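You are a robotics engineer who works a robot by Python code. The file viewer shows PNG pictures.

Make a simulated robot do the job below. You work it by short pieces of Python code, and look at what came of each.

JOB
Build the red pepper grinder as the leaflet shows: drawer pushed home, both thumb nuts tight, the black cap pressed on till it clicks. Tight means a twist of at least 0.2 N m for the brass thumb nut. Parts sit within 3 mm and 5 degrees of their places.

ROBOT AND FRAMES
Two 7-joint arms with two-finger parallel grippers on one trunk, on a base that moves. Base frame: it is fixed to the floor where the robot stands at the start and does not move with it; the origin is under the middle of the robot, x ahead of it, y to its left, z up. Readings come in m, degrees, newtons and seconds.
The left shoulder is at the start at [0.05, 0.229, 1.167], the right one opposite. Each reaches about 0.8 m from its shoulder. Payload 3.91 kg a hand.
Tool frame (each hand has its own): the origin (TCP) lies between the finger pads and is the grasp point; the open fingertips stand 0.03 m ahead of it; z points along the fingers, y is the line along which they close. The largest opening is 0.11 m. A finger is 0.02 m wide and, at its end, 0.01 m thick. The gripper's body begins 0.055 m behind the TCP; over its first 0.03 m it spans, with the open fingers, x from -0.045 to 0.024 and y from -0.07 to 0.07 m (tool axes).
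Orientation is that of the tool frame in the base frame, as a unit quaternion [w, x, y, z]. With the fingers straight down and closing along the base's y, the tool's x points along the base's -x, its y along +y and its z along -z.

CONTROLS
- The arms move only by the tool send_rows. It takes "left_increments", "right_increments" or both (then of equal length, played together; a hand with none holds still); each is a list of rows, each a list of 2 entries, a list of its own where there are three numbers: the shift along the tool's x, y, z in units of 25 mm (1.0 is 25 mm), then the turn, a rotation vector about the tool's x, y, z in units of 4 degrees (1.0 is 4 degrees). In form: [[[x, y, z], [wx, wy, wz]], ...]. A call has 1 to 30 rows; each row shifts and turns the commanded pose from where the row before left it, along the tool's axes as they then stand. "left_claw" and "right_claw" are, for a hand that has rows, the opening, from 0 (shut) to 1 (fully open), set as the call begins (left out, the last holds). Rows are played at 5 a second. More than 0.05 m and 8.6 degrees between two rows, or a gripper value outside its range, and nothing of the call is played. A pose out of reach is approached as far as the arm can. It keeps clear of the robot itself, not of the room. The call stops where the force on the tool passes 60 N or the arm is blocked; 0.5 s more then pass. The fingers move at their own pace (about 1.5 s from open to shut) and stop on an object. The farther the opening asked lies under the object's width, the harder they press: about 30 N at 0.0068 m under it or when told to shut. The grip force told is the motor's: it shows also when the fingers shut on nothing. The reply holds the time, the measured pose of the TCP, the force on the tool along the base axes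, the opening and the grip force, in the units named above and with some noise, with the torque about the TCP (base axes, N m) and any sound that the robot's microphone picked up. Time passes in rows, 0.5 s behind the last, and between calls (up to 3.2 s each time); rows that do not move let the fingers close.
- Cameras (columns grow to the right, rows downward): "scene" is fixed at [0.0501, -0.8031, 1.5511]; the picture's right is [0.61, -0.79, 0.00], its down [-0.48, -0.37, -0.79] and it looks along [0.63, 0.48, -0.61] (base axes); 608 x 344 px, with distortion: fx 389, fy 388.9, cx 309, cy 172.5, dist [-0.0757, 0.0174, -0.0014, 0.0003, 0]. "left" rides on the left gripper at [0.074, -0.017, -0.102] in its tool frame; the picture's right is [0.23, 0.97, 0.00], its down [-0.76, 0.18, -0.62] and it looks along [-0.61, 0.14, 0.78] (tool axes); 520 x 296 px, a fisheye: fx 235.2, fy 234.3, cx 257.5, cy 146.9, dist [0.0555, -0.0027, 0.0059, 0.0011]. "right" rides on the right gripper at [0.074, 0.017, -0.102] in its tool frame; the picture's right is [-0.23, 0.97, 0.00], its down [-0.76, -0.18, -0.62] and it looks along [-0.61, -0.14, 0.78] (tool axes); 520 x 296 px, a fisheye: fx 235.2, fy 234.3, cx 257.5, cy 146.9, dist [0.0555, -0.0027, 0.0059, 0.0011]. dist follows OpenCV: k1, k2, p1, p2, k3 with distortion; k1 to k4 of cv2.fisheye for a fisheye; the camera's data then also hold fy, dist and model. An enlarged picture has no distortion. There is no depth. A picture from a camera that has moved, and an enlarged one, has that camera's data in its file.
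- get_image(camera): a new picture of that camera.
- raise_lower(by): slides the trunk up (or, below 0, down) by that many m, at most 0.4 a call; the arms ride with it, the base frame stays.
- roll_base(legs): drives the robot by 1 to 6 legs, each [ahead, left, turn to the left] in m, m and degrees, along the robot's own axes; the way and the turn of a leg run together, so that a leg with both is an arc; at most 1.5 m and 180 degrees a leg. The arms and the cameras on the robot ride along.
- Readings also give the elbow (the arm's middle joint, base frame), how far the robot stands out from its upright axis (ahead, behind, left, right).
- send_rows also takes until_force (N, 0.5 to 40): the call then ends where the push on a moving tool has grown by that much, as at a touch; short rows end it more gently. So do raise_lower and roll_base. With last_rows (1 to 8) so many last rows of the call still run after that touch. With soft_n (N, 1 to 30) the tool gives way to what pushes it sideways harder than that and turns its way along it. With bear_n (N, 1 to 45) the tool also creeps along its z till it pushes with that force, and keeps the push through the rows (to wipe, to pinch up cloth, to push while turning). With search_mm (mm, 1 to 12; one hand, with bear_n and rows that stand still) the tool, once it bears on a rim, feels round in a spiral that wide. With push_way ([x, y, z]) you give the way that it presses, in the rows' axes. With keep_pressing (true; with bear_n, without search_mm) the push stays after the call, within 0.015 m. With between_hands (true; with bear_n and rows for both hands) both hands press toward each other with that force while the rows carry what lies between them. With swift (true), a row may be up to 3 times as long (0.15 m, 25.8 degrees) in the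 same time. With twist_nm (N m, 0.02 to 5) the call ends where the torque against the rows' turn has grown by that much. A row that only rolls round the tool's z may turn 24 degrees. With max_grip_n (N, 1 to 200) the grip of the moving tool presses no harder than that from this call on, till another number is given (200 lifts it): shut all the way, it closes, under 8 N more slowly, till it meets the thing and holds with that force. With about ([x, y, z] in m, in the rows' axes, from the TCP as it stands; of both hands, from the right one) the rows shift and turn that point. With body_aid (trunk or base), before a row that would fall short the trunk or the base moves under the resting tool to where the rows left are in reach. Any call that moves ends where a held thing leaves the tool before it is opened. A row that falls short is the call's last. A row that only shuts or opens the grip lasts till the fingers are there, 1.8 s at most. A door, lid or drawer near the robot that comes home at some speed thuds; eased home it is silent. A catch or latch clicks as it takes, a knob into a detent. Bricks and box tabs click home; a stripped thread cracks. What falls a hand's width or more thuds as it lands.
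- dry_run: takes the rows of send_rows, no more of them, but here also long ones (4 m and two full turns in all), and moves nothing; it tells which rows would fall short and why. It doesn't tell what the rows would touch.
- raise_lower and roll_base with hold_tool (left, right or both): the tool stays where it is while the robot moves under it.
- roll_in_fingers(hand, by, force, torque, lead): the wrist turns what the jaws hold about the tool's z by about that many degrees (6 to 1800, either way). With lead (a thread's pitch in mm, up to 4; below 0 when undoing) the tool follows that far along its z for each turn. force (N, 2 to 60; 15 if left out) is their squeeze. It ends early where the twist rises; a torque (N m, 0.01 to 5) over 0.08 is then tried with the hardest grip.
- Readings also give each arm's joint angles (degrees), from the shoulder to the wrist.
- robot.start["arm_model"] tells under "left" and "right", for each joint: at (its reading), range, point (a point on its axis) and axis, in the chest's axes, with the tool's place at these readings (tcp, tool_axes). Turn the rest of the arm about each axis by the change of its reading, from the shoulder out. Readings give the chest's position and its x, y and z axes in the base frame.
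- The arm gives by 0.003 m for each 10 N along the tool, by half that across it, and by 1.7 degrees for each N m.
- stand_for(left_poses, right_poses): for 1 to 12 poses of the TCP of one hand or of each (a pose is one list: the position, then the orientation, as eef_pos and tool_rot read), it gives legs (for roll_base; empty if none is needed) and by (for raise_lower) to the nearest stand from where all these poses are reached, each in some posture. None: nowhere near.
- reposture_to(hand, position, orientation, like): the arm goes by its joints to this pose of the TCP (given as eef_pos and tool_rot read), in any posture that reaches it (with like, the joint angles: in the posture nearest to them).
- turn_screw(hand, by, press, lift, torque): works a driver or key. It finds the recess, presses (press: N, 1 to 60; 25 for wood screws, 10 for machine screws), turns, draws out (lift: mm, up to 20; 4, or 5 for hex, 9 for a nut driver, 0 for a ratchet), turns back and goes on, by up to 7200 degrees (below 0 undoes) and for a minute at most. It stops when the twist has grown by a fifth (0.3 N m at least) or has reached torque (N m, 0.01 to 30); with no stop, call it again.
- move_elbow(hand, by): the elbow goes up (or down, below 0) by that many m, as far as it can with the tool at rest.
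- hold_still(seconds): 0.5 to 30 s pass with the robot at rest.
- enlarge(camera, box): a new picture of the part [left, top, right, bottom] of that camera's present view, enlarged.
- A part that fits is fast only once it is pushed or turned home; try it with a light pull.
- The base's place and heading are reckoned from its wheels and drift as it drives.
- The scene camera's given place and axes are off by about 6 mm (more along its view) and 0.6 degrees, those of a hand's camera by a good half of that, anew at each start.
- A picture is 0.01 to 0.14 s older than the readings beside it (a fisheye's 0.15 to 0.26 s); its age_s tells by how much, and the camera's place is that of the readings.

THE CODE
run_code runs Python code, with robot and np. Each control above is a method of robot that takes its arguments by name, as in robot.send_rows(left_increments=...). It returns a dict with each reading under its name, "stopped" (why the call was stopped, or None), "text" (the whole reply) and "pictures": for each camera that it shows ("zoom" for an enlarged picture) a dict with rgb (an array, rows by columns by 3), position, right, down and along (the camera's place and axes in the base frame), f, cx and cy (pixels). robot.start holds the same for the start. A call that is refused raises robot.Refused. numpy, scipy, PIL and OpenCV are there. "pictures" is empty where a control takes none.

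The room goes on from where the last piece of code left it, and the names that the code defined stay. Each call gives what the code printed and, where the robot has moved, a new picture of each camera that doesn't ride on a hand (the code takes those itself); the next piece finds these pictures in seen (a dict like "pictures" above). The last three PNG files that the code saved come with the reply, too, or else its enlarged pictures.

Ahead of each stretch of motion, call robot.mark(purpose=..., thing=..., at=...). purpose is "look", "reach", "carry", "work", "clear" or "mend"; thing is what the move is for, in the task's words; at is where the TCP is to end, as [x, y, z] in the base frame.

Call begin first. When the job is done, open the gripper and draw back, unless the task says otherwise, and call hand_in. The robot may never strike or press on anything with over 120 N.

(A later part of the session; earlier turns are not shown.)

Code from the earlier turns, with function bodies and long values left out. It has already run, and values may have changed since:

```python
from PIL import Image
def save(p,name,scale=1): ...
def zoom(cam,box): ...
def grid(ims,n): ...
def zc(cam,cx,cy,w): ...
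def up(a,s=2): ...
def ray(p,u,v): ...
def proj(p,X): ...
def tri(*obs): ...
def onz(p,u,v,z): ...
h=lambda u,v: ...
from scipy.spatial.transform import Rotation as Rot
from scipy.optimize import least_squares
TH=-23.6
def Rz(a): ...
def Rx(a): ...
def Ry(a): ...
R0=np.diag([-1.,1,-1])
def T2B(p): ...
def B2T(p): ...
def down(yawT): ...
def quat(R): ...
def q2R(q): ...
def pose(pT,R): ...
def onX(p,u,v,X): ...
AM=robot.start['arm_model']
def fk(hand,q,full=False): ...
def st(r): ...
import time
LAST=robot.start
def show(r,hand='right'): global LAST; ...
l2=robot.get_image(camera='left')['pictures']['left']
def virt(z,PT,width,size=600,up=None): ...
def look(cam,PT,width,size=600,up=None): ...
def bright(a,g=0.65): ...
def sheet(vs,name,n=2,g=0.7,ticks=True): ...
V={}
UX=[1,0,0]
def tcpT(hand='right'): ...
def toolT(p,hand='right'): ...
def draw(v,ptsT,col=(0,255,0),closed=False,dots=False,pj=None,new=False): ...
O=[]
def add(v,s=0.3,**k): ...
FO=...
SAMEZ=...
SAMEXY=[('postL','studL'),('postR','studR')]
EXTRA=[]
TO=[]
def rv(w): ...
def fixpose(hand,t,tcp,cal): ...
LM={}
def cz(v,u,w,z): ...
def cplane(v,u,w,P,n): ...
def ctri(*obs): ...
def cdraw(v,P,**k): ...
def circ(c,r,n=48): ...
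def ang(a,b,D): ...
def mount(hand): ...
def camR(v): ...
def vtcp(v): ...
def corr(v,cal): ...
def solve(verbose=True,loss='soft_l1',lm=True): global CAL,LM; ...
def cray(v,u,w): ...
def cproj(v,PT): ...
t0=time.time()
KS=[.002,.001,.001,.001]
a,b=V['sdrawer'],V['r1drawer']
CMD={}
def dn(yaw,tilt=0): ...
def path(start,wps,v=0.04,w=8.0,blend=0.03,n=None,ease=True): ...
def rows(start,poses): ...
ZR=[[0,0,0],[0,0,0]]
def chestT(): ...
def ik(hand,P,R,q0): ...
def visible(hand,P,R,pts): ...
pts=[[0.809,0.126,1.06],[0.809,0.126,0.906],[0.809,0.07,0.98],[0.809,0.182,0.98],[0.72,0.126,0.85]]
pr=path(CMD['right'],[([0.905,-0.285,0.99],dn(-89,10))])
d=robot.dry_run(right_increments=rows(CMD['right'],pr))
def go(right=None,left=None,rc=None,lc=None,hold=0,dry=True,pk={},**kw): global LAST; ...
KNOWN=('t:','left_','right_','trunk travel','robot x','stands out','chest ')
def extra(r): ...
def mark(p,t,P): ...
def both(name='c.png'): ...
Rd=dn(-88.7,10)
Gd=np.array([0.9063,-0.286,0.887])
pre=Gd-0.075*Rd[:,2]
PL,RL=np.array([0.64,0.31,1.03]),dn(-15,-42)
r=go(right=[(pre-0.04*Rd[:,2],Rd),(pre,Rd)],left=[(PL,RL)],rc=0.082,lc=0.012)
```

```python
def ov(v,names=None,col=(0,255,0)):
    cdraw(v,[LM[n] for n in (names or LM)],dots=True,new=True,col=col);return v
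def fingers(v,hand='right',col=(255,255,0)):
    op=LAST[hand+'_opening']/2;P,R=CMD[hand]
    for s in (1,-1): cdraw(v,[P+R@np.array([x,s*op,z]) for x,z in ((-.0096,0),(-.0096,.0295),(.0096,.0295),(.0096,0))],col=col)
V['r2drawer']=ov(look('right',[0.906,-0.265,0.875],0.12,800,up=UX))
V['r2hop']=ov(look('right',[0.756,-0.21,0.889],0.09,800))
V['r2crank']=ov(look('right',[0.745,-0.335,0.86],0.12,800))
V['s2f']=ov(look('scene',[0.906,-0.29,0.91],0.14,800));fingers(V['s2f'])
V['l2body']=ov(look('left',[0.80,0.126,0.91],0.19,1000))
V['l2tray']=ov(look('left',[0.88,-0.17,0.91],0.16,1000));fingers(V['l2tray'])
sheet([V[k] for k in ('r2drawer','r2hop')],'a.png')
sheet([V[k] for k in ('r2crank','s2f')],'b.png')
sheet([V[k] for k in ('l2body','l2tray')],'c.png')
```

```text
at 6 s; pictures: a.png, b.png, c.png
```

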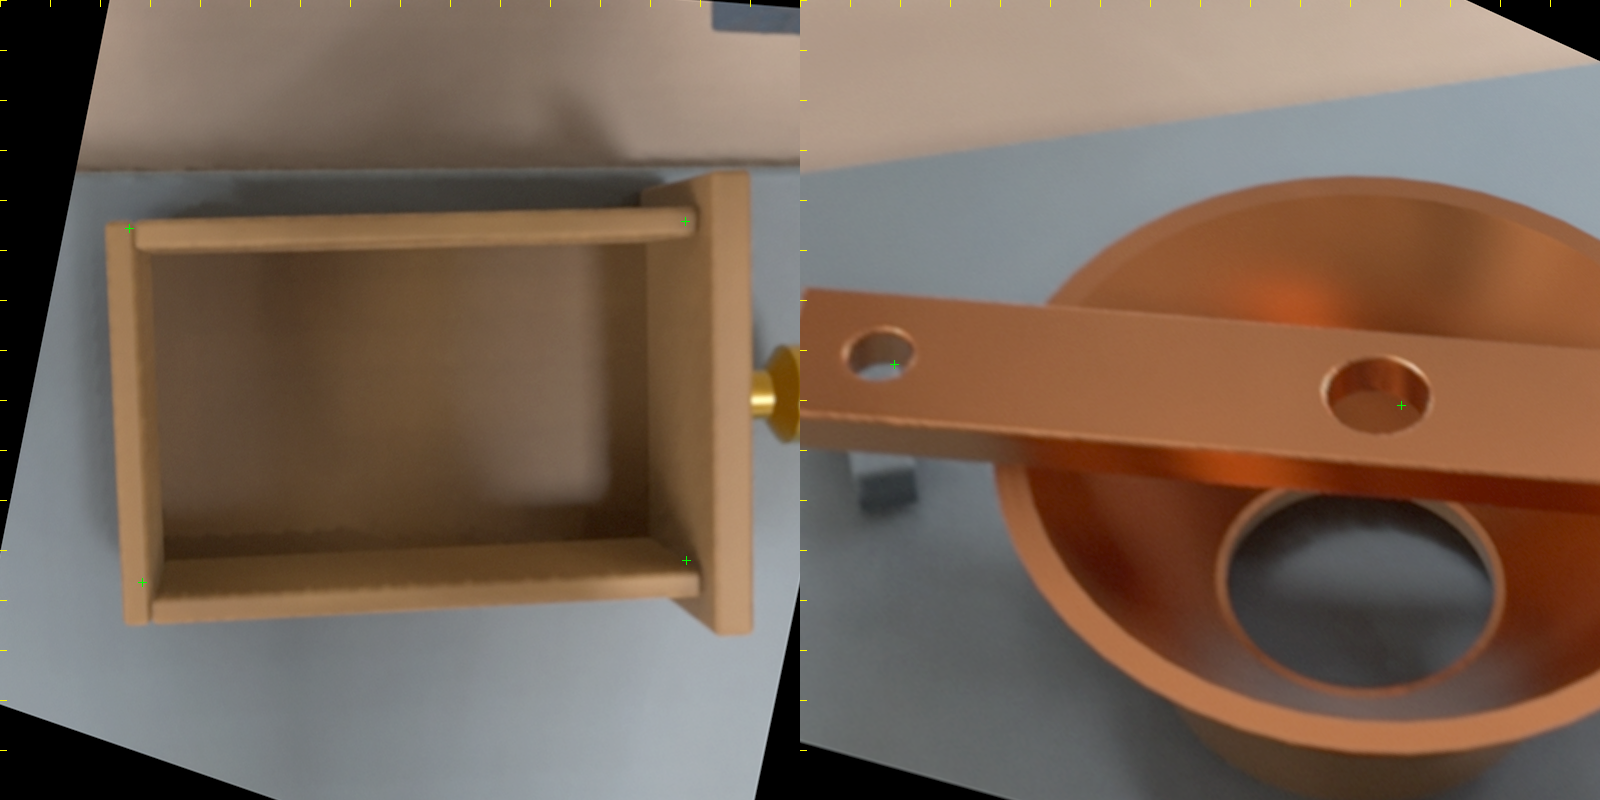

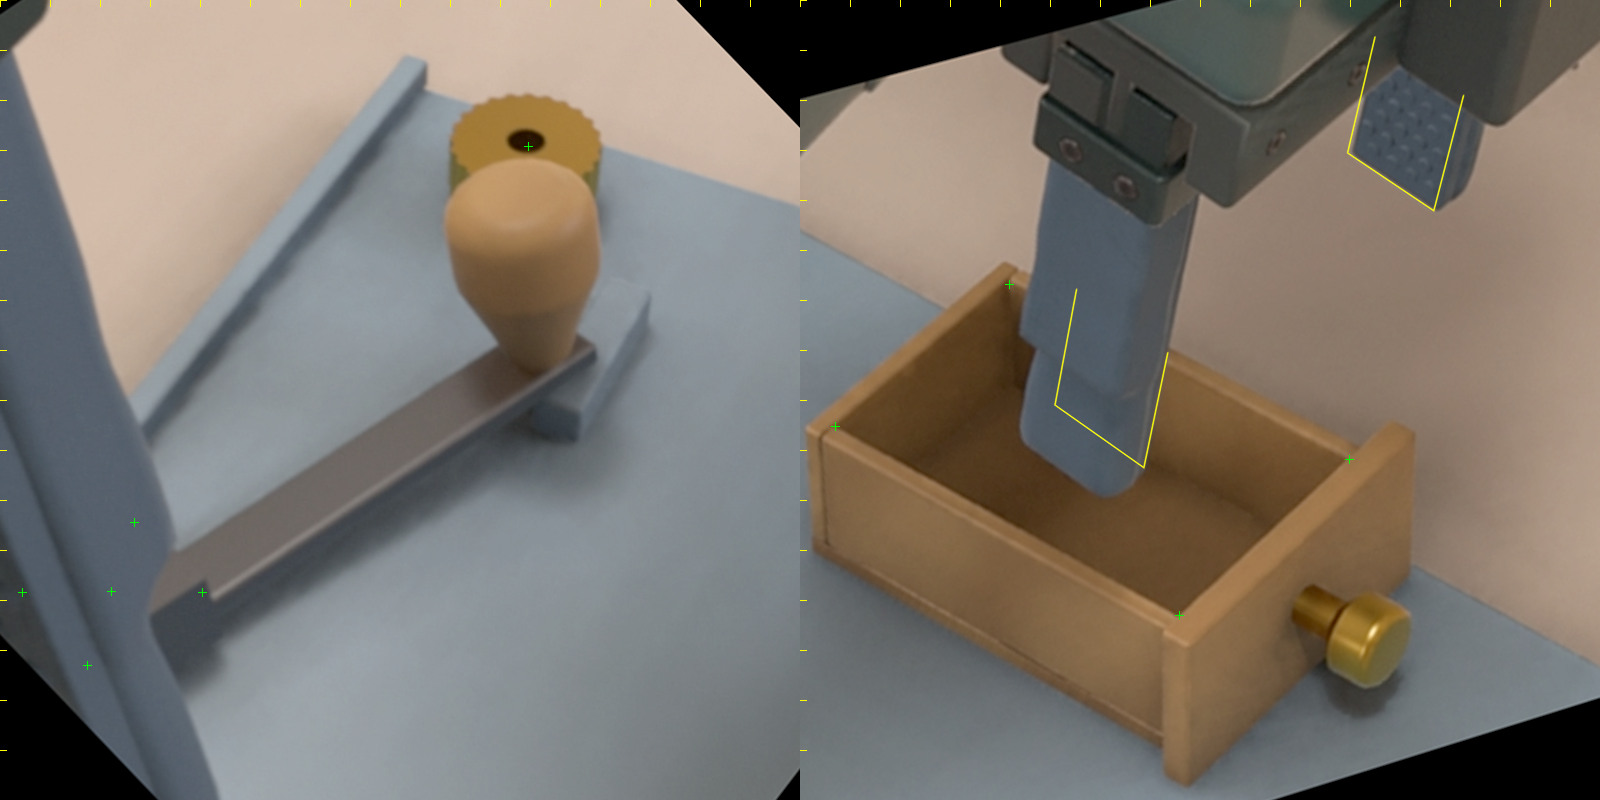

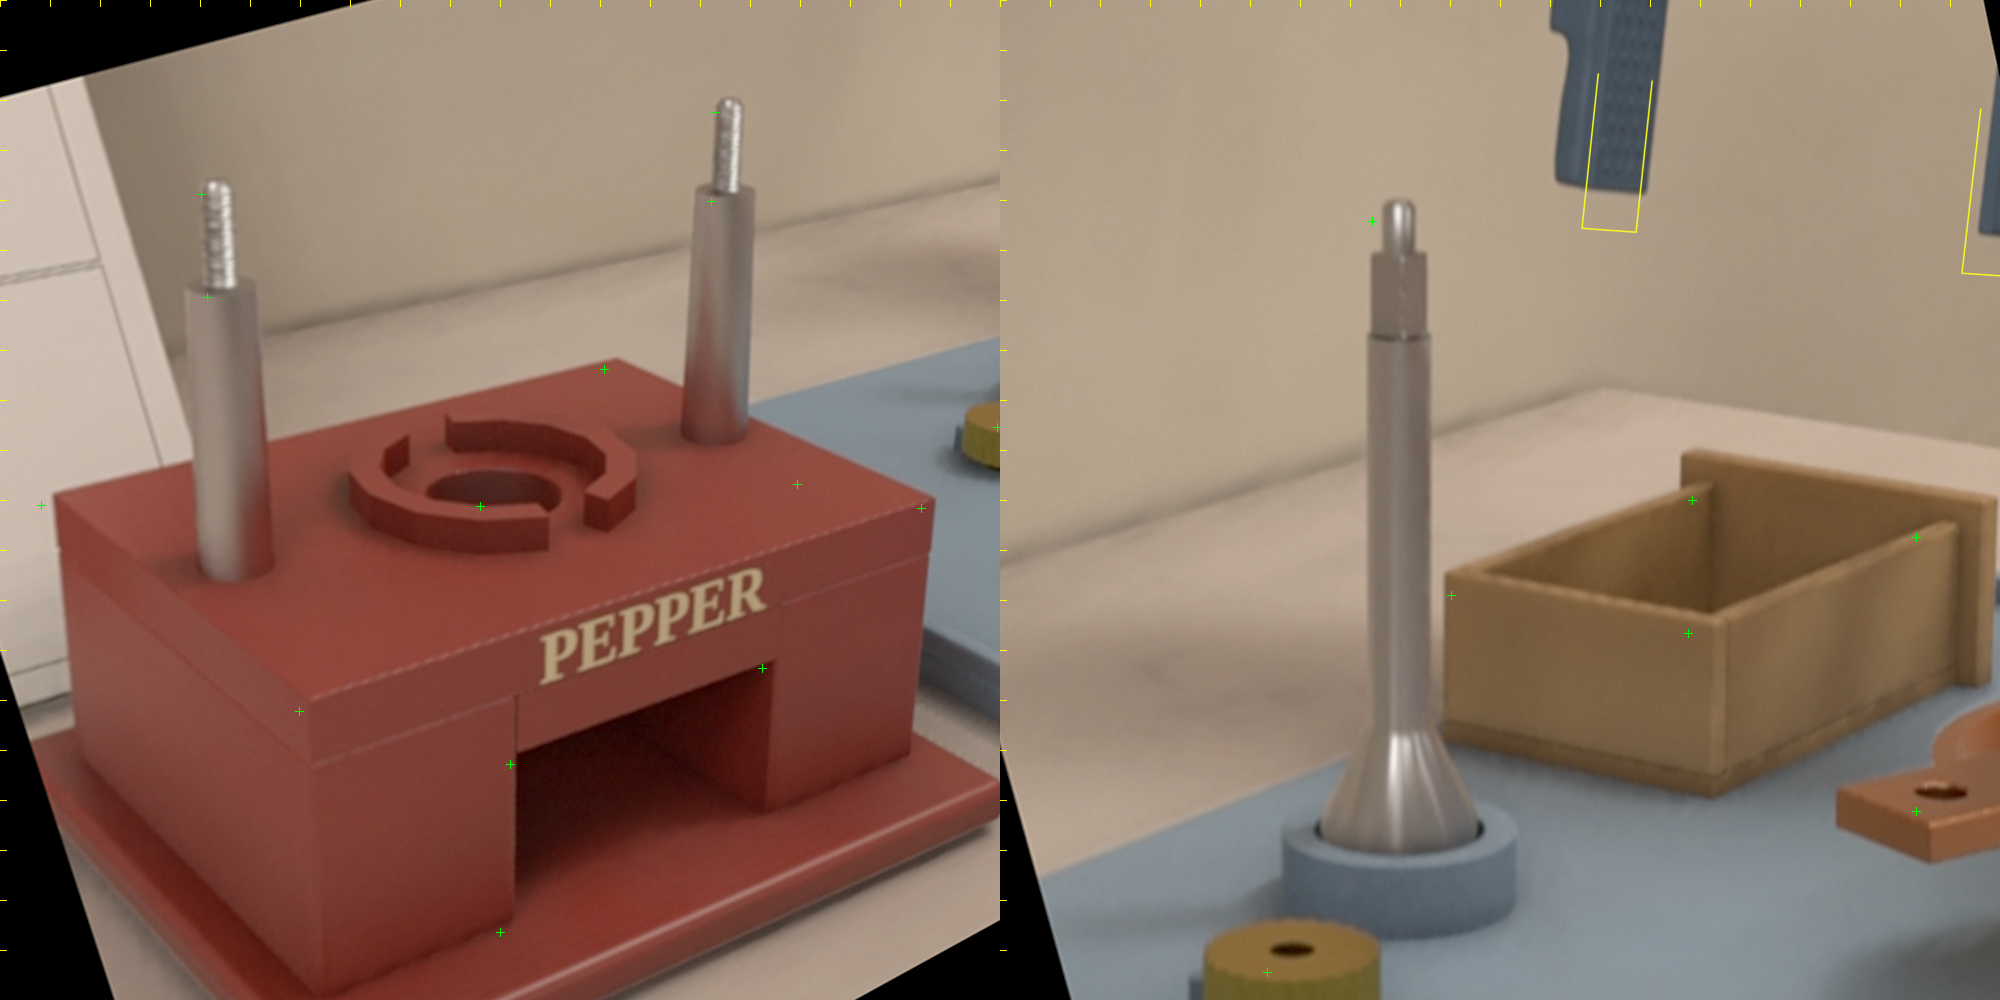

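```python
add(V['r2drawer'],0.4,dIn1=(151,599),dIn2=(137,247),dIn3=(699,573),dIn4=(697,231))
add(V['r2hop'],0.25,hopA=(79,353),hopC=(577,395))
add(V['r2crank'],nut1=(526,141),hub4=(206,580))
add(V['l2body'],tBL=(53,494),tFL=(311,699),tFR=(935,496),tBR=(618,358),postL=(221,285),postR=(725.5,189),hole=(494,494),sTL=(517,753),sTR=(776,658))
add(V['l2body'],0.4,studL=(216,181),studR=(730,99),sBL=(514,919))
add(V['l2tray'],shafttip=(399,200),nut2=(292,949),hopB=(941,791))
def tcpB(hand): return (T2B(CMD[hand][0]),Rz(TH)@CMD[hand][1])
def addtool(v,u,w,sx,sy,ref,s=0.4):
    op=LAST['right_opening']
    TO.append((v,u,w,'right',LAST['t'],vtcp(ref),lambda cal,sx=sx,sy=sy,op=op:np.array([sx*cal['fing'][0],sy*(cal['fing'][1]-(0.11-op)/2),cal['fing'][2]]),s))
P,R=CMD['right'];print(R)
ref=V['r2drawer']
print(B2T(vtcp(ref)[0]),P)
addtool(V['s2f'],549,152,1,1,ref);addtool(V['s2f'],636,212,-1,1,ref)
addtool(V['l2tray'],648,194,-1,1,ref);addtool(V['l2tray'],978,234,1,-1,ref)
solve()
```

```text
[[-0.0223  0.9997 -0.0039]
 [ 0.9846  0.0227  0.1736]
 [ 0.1736  0.     -0.9848]]
[ 0.9062 -0.2989  0.9608] [ 0.9066 -0.299   0.9609]
  res crankhole left 0 [ 0.31 -0.11  0.54]
  res sTL right 2.0 [0.13 0.67 0.42]
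  res sBL right 2.0 [ 0.01 -0.62 -0.32]
  res dIn1 right 2.0 [ 0.48 -0.15  0.4 ]
  res dIn1 scene 2.0 [-0.62  0.14 -0.37]
  res shafttip scene 2.0 [-0.44 -0.39 -0.75]
  res sBL left 2.0 [-0.28  0.51 -0.25]
  res sBL scene 2.0 [0.16 0.37 0.54]
  res sTL left 6.0 [-0.45 -0.44 -0.19]
  res shafttip left 6.0 [0.35 0.16 0.54]
  fing right (-1, -1) 0.34
  tool scene 6.0 [0.58 0.35 0.78]
  tool scene 6.0 [0.62 0.71 1.05]
  tool left 6.0 [-0.49 -0.11 -1.1 ]
  tool left 6.0 [-0.08  0.2  -1.21]
scene [-3.7  3.7  1. ] [-0.42  0.2   0.52] [-0.      0.      0.      0.0007]
left [-2.9 -0.2 -0.1] [-0.17  0.4  -0.17] [-0.0005  0.     -0.      0.0001]
right [ 5.6 -1.6  5.5] [-0.18  0.33  0.1 ] [-0.      0.0002  0.      0.0006]
odo [ 0.0042 -0.0007  0.0008] fing [0.0096 0.0552 0.0294] cost 91.17092662610261 4
('left', 0) [ 0.54 -0.24  0.87] [-0.07 -0.1   0.02]
('left', 2.0) [ 0.06 -0.24  0.26] [-0.01 -0.04 -0.05]
('left', 6.0) [ 0.25  0.18 -0.87] [0.14 0.08 0.11]
('right', 0) [-0.35  0.24 -0.36] [ 0.03  0.05 -0.  ]
('right', 2.0) [-0.68 -0.05 -0.06] [-0.02 -0.05  0.03]
('right', 6.0) [0.25 0.07 0.14] [ 0.    0.01 -0.08]
cap [ 0.6854 -0.0173  0.8619] [0.6 0.5 1. ]
crankhole [ 0.7955 -0.3438  0.8602] [0.7 0.7 0.9]
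dIn1 [ 0.8776 -0.2206  0.8785] [0.6 0.6 1. ]
dIn2 [ 0.9277 -0.2196  0.8775] [0.6 0.7 1. ]
dIn3 [ 0.8794 -0.3004  0.8795] [0.6 0.7 1. ]
dIn4 [ 0.9295 -0.2994  0.8793] [0.7 0.7 1. ]
hole [0.8074 0.1255 0.9069] [0.6 0.5 0.8]
hopA [ 0.7456 -0.2363  0.8889] [0.6 0.6 0.8]
hopB [ 0.7796 -0.1294  0.8887] [0.5 0.5 0.8]
hopC [ 0.7626 -0.183   0.8889] [0.5 0.5 0.8]
hub1 [ 0.8073 -0.3397  0.861 ] [0.7 0.7 0.9]
hub2 [ 0.7998 -0.3555  0.8582] [0.7 0.7 1. ]
hub3 [ 0.7835 -0.3479  0.8597] [0.7 0.7 1. ]
hub4 [ 0.791  -0.3319  0.8622] [0.6 0.7 0.9]
nut1 [ 0.6861 -0.3326  0.8598] [0.7 0.7 0.9]
nut2 [ 0.8608 -0.0865  0.8597] [0.6 0.6 0.8]
pin [ 0.8741 -0.0238  0.8529] [0.6 0.6 0.9]
postL [0.8069 0.1812 0.959 ] [0.6 0.6 0.8]
postR [0.8078 0.0698 0.9589] [0.5 0.5 0.8]
ring [ 0.7581 -0.0621  0.868 ] [0.5 0.5 0.9]
sBL [0.7578 0.1554 0.8495] [0.7 0.5 0.9]
sTL [0.7572 0.1545 0.8836] [0.6 0.5 0.8]
sTR [0.7582 0.0955 0.8838] [0.6 0.5 0.8]
shafttip [ 0.8857 -0.1433  0.9584] [0.6 0.6 0.9]
studL [0.8068 0.1812 0.9767] [0.6 0.6 0.8]
studR [0.8078 0.0699 0.9767] [0.5 0.5 0.8]
tBL [0.8565 0.1949 0.9067] [0.7 0.6 0.8]
tBR [0.8574 0.0564 0.9067] [0.6 0.5 0.8]
tFL [0.7575 0.1942 0.9067] [0.7 0.6 0.8]
tFR [0.7586 0.0558 0.9067] [0.5 0.5 0.8]
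at 6 s; pictures: none, as the robot has not moved
```

```python
def grip(w,hand='right',n=1,**kw):
    r=robot.send_rows(**{hand+'_increments':[ZR]*n,hand+'_claw':w/0.11},**kw);show(r,hand);extra(r);return r
KNOWN=KNOWN+('left joints allow','right joints allow')
Gd=np.array([0.9042,-0.2865,0.887])
mark('reach','drawer',Gd)
r=go(right=[(Gd,Rd)],pk=dict(v=0.025))
r=grip(0,max_grip_n=20)
v=ov(look('scene',[0.904,-0.27,0.875],0.14,700));fingers(v)
v2=ov(look('right',[0.904,-0.265,0.875],0.12,700,up=UX));fingers(v2)
sheet([v,v2],'a.png')
```

```text
t 7.4 stopped None | T pos [ 0.9025 -0.2848  0.887 ] z [-0.0046  0.1708 -0.9853] yaw -88.67 open 0.082 grip 0.1 F [ 0.5  1.1 -0.3] M [ 0.04 -0.02 -0.01] q [16.1, 76.9, -12.5, 54.2, -92.6, 85.6, -88.6]
   rows 4 err mm [-1.7  1.7 -0. ] deg [-0.16  0.03  0.03]
t 8.8 stopped None | T pos [ 0.9026 -0.2848  0.8871] z [-0.0062  0.1718 -0.9851] yaw -88.66 open 0.0573 grip 17.8 F [ 0.4 -0.7  0.7] M [ 0.02 -0.02 -0.01] q [16.1, 76.9, -12.5, 54.2, -92.5, 85.6, -88.6]
at 9 s; pictures: scene, a.png
```

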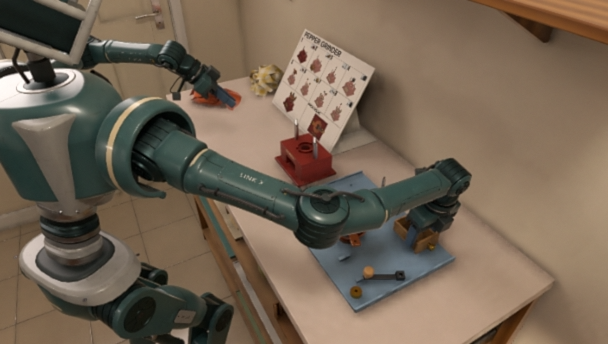

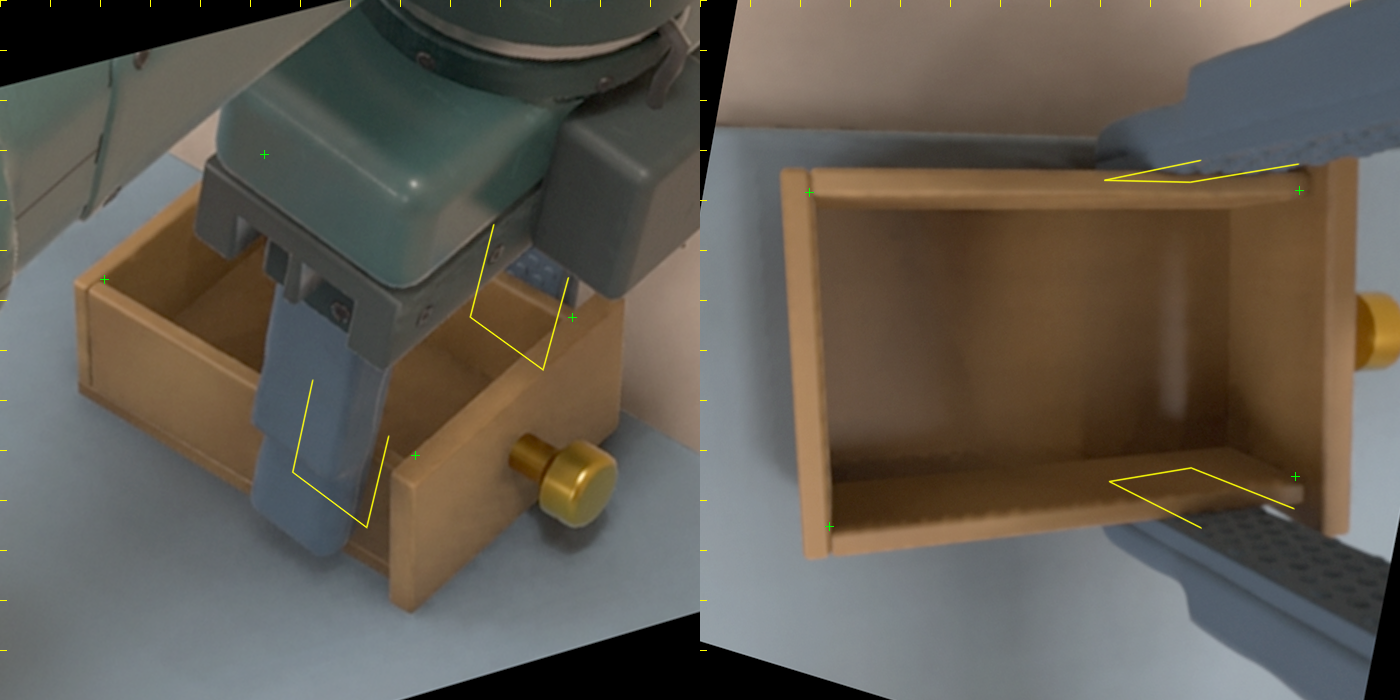

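```python
def campose(hand='right'):
    p=robot.get_image(camera=hand)['pictures'][hand];p['cam']=hand;P,R=vtcp(p);P=B2T(P);R=Rz(-TH)@R
    print('   cam-tcp',P,'vs cmd',((P-CMD[hand][0])*1000).round(1),np.degrees(Rot.from_matrix(R@CMD[hand][1].T).as_rotvec()).round(2));return P,R
campose()
BY=0.5
Ri=dn(180+BY,10)
pin_=np.array([0.677,0.1243,0.892])
mark('carry','drawer',[0.735,0.125,0.891])
r=go(right=[([0.895,-0.285,1.03],dn(-95,10)),([0.69,0.04,1.01],dn(-170,10)),([0.672,0.1243,0.93],Ri),(pin_,Ri)],pk=dict(blend=0.05))
campose()
v=ov(look('left',[0.745,0.125,0.87],0.12,800));v2=ov(look('right',[0.74,0.125,0.88],0.10,800,up=UX));v3=ov(look('scene',[0.735,0.125,0.875],0.13,800))
sheet([v,v2,v3],'a.png');both()
```

```text
cam-tcp [ 0.9031 -0.2851  0.8877] vs cmd [-1.1  1.4  0.7] [ 0.07  0.1  -0.12]
t 11.3 stopped stopped in row 5 (right hand): the held thing left the tool; the commanded pose is now the measured one | T pos [ 0.8895 -0.2713  1.0166] z [ 0.0217  0.1726 -0.9847] yaw -96.94 open 0.002 grip 0.1 F [-1.1  0.2 -0.3] M [0.01 0.01 0.04] q [12.4, 97.2, -16.1, 66.5, -72.6, 86.5, -73.3]
   rows 18 err mm [ 212.5 -395.6  124.6] deg [-0.02 -0.05 82.56]
   >> stopped in row 5 (right hand): the held thing left the tool; the commanded pose is now the measured one
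   cam-tcp [ 0.89   -0.271   1.0159] vs cmd [ 0.5  0.3 -0.7] [ 0.03 -0.06 -0.03]
Traceback (most recent call last):
  File "code23", line 11, in <module>
    v=ov(look('left',[0.745,0.125,0.87],0.12,800));v2=ov(look('right',[0.74,0.125,0.88],0.10,800,up=UX));v3=ov(look('scene',[0.735,0.125,0.875],0.13,800))
                                                         ~~~~^^^^^^^^^^^^^^^^^^^^^^^^^^^^^^^^^^^^^^^^^^
  File "code12", line 19, in look
    z=zoom(cam,[float(b) for b in box])
  File "code2", line 2, in zoom
    r=robot.enlarge(camera=cam,box=box); return r['pictures']['zoom']
Refused: -96.76222381218199 is not a number from 0 to 296
at 11 s; pictures: scene, 164_zoom.png
```

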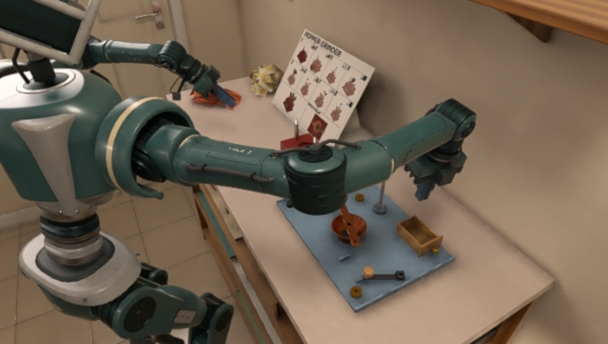

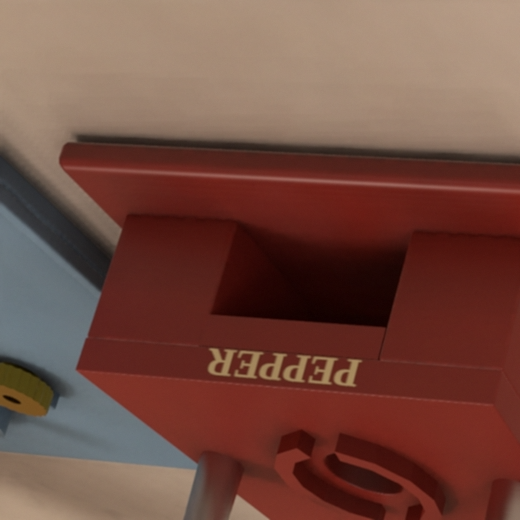

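```python
print(r['text'])
V['s3d']=ov(look('scene',[0.904,-0.275,0.87],0.15,800))
V['r3d']=ov(look('right',[0.904,-0.275,0.87],0.15,800,up=UX))
V['l3d']=ov(look('left',[0.904,-0.275,0.87],0.15,800))
V['l3f']=ov(look('left',toolT([0,0,0]),0.12,800))
sheet([V[k] for k in ('s3d','r3d','l3d','l3f')],'a.png');both()
```

```text
t: 11.3
left_eef_pos: [0.7119, 0.028, 1.0299]
left_tool_rot: [0.337, 0.308, 0.882, -0.118]
left_contact_force: [-0.3, 0.5, 0.4]
left_ft_torque: [0.02, 0.05, -0.05]
left_opening: 0.012
left_gripper_force: 0.1
left_joint angles: [88.2, 26.6, -87.0, 108.0, -114.8, 57.5, -142.4]
left_elbow: [0.4883, 0.3834, 1.159]
right_eef_pos: [0.7065, -0.6047, 1.0166]
right_tool_rot: [-0.043, 0.865, 0.494, 0.076]
right_contact_force: [-0.9, 0.6, -0.3]
right_ft_torque: [0.01, 0.01, 0.04]
right_opening: 0.002
right_gripper_force: 0.1
right_joint angles: [12.4, 97.2, -16.1, 66.5, -72.6, 86.5, -73.3]
right_elbow: [0.4007, -0.5437, 1.2047]
right joints allow a turn about the tool's z of: [300.0, -100.0]
trunk travel left (down, up): [-0.387, 0.116]
robot x, y, heading: [0.2299, -0.0315, 11.6]
stands out: [0.513, 0.295, 0.405, 0.733]
chest position: [0.2326, -0.0304, 1.1666]
chest axes: [[0.9789, 0.2044, 0.0], [-0.2044, 0.9789, -0.0001], [0.0, 0.0001, 1.0]]
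stopped in row 5 (right hand): the held thing left the tool; the commanded pose is now the measured one
at 11 s; pictures: a.png, c.png
```

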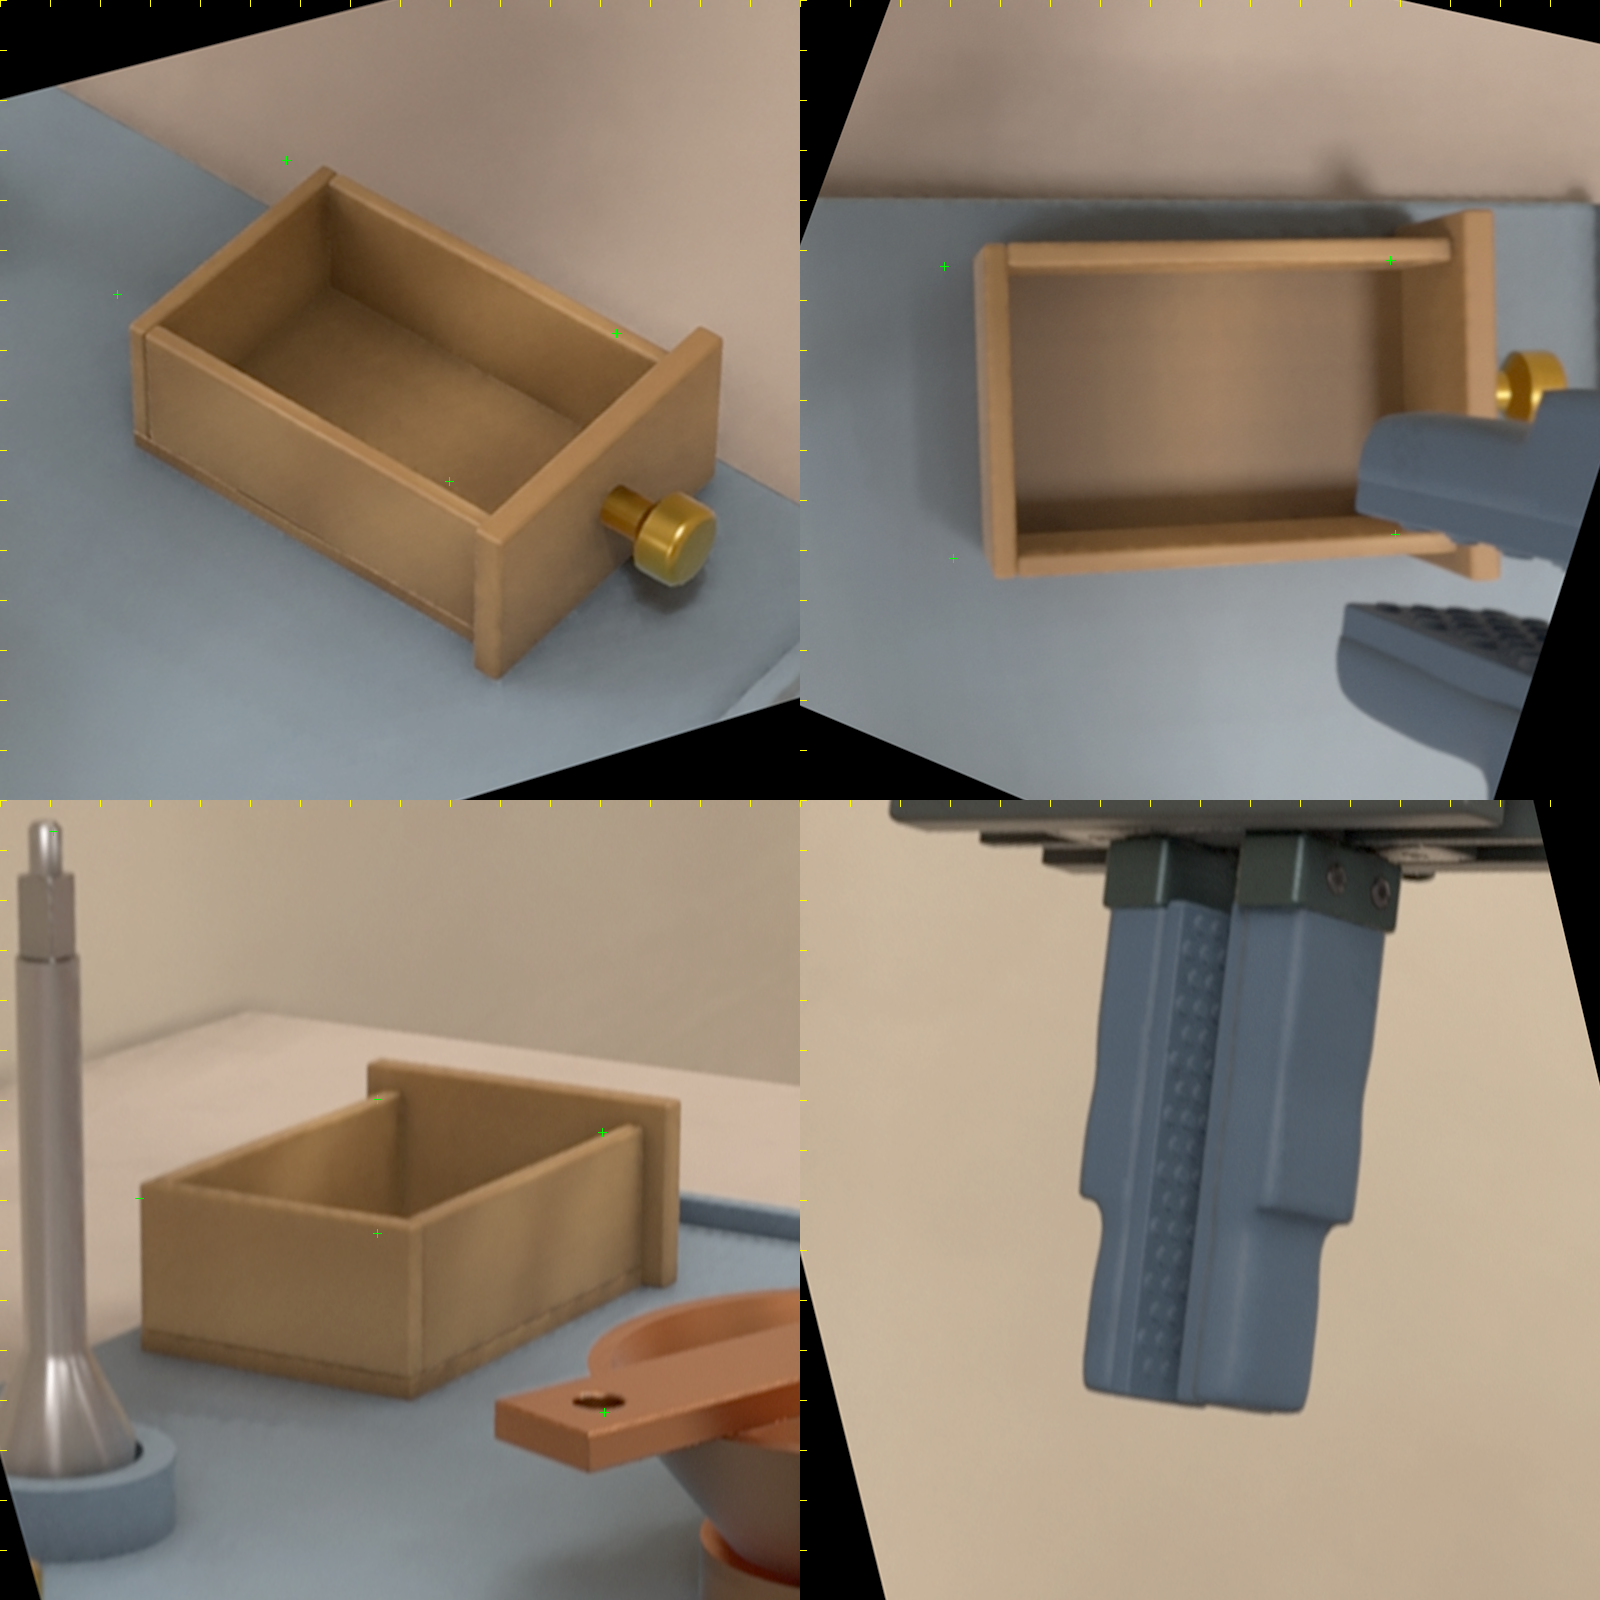

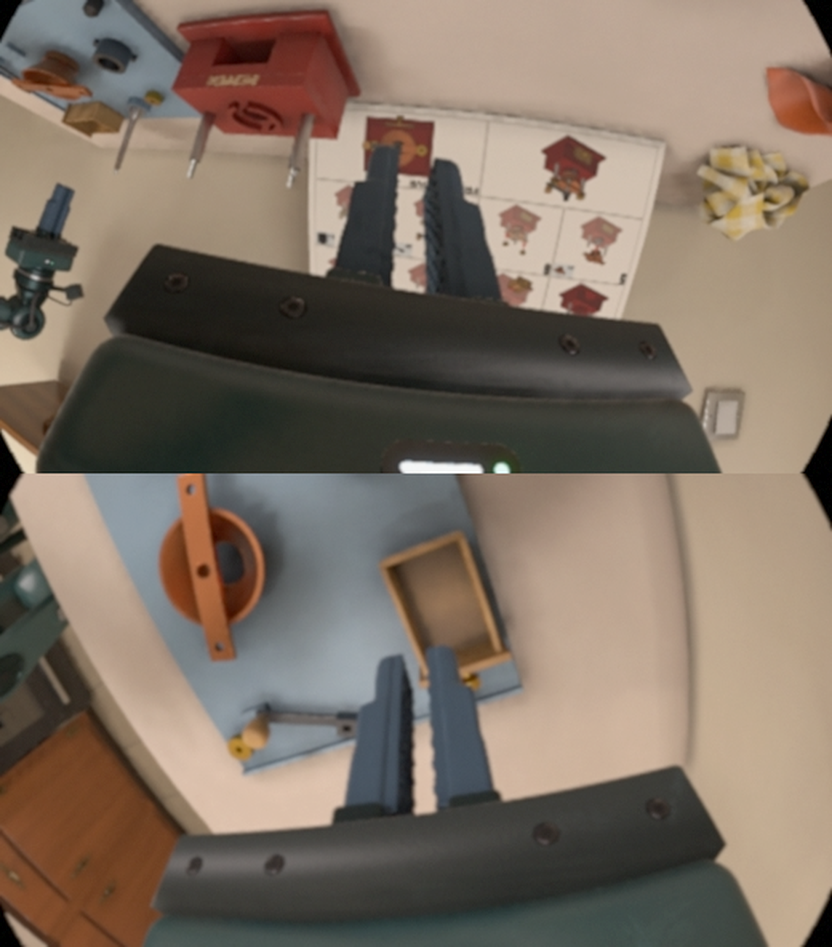

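```python
a,b=V['s3d'],V['r3d']
d1=ctri((a,158,326),(b,217,557));d2=ctri((a,330,186),(b,208,265));d3=ctri((a,490,516),(b,653,533));d4=ctri((a,658,363),(b,650,258))
print(d1,d2,d3,d4)
rear=(d1[0]+d2[0])/2;front=(d3[0]+d4[0])/2;ax=(rear-front)/np.linalg.norm(rear-front);yaw=np.degrees(np.arctan2(ax[1],ax[0]))-180
Rd=dn(yaw,10);Gd=front+ax*0.017;Gd[2]=0.8835;print(Gd,yaw)
mark('mend','drawer',Gd)
r=go(right=[(Gd-0.08*Rd[:,2],Rd),(Gd,Rd)],rc=0.082,pk=dict(v=0.009),max_grip_n=200)
r=grip(0,n=3)
campose()
v=ov(look('scene',[0.904,-0.28,0.875],0.14,700));fingers(v)
r=go(right=[(Gd+[0,0,0.02],Rd)],pk=dict(v=0.008),hold=2)
v2=ov(look('scene',[0.904,-0.28,0.875],0.14,700));fingers(v2)
v3=ov(look('left',[0.904,-0.28,0.885],0.14,700));fingers(v3)
v4=ov(look('right',[0.904,-0.275,0.895],0.14,700,up=UX));fingers(v4)
sheet([v,v2,v3,v4],'a.png')
```

```text
(array([ 0.8772, -0.2316,  0.8774]), [0.11, 0.11]) (array([ 0.928 , -0.2305,  0.8769]), [0.08, 0.08]) (array([ 0.8787, -0.3115,  0.8787]), [0.77, 0.77]) (array([ 0.9293, -0.3105,  0.8792]), [0.9, 0.9])
[ 0.9037 -0.294   0.8835] -88.98370642589242
t 15.4 stopped None | T pos [ 0.9013 -0.2953  0.8834] z [-0.0049  0.1734 -0.9848] yaw -88.82 open 0.0815 grip 0.0 F [-0.7  0.   0.2] M [-0.02 -0.01 -0.02] q [16.0, 77.9, -14.7, 52.6, -90.2, 84.1, -90.4]
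   rows 18 err mm [-2.4 -1.3 -0.1] deg [-0.01  0.08  0.16]
t 16.5 stopped None | T pos [ 0.9017 -0.295   0.8836] z [-0.0022  0.174  -0.9847] yaw -88.84 open 0.0574 grip 30.0 F [-0.5  0.2  0.5] M [ 0.01 -0.02 -0.03] q [16.1, 77.9, -14.8, 52.5, -90.2, 84.1, -90.4]
   cam-tcp [ 0.903  -0.2964  0.8827] vs cmd [-0.7 -2.3 -0.8] [ 0.01 -0.19  0.07]
t 17.8 stopped None | T pos [ 0.9027 -0.2942  0.9032] z [-0.0022  0.174  -0.9847] yaw -88.84 open 0.0574 grip 29.6 F [ 0.2  0.4 -0.4] M [ 0.   -0.03 -0.01] q [16.2, 79.8, -14.3, 54.2, -89.2, 85.7, -89.2]
   rows 4 err mm [-1.  -0.2 -0.3] deg [ 0.02 -0.08  0.15]
at 18 s; pictures: scene, a.png
```

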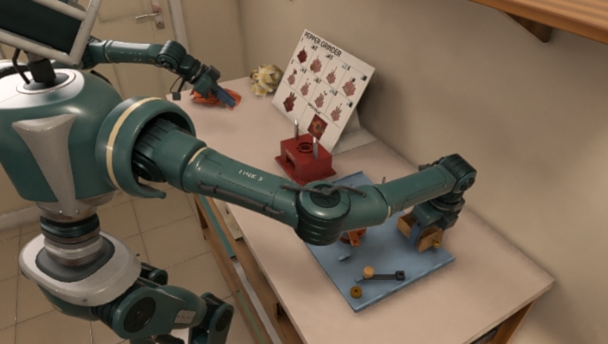

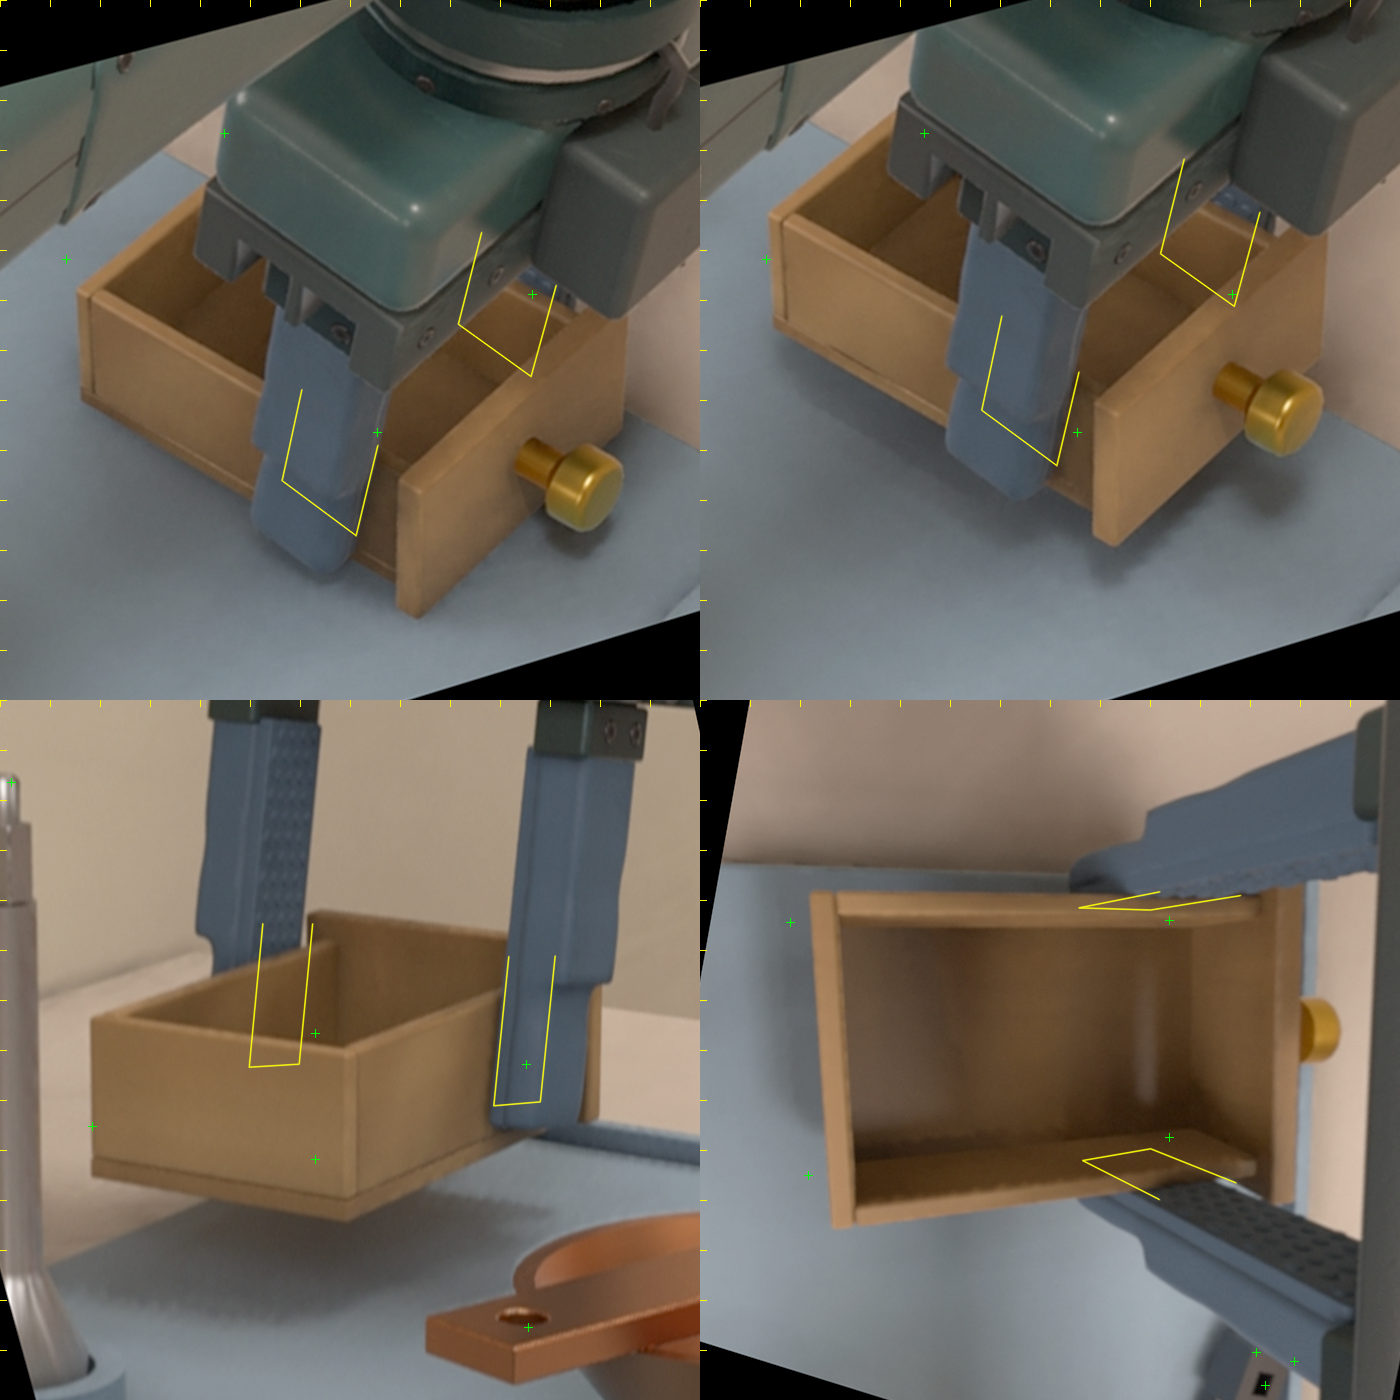

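```python
HV=v4
pin_=np.array([0.680,0.1243,0.8885])
mark('carry','drawer',[0.735,0.125,0.887])
r=go(right=[([0.895,-0.29,1.025],dn(-95,10)),([0.69,0.04,1.01],dn(-170,10)),([0.674,0.1243,0.93],Ri),(pin_,Ri)],pk=dict(blend=0.05,v=0.025))
campose()
if r['stopped'] is None:
    V['l4']=v=ov(look('left',[0.755,0.125,0.875],0.13,800));V['r4']=v2=ov(look('right',[0.74,0.125,0.88],0.10,800,up=UX));V['s4']=v3=ov(look('scene',[0.735,0.125,0.875],0.13,800))
    sheet([v,v2,v3],'a.png')
both()
```

```text
t 23.7 stopped None | T pos [0.6793 0.1238 0.8867] z [ 0.1738  0.0066 -0.9848] yaw -179.42 open 0.0574 grip 29.5 F [-0.4 -0.6 -1.1] M [ 0.01 -0.04  0.  ] q [-62.6, 143.1, 36.8, 119.6, -98.5, 52.1, 113.6]
   rows 27 err mm [-0.7 -0.5 -1.8] deg [ 0.28 -0.01  0.08]
   cam-tcp [0.6796 0.1234 0.8868] vs cmd [-0.4 -0.9 -1.7] [ 0.4  -0.08  0.01]
at 24 s; pictures: scene, a.png, c.png
```

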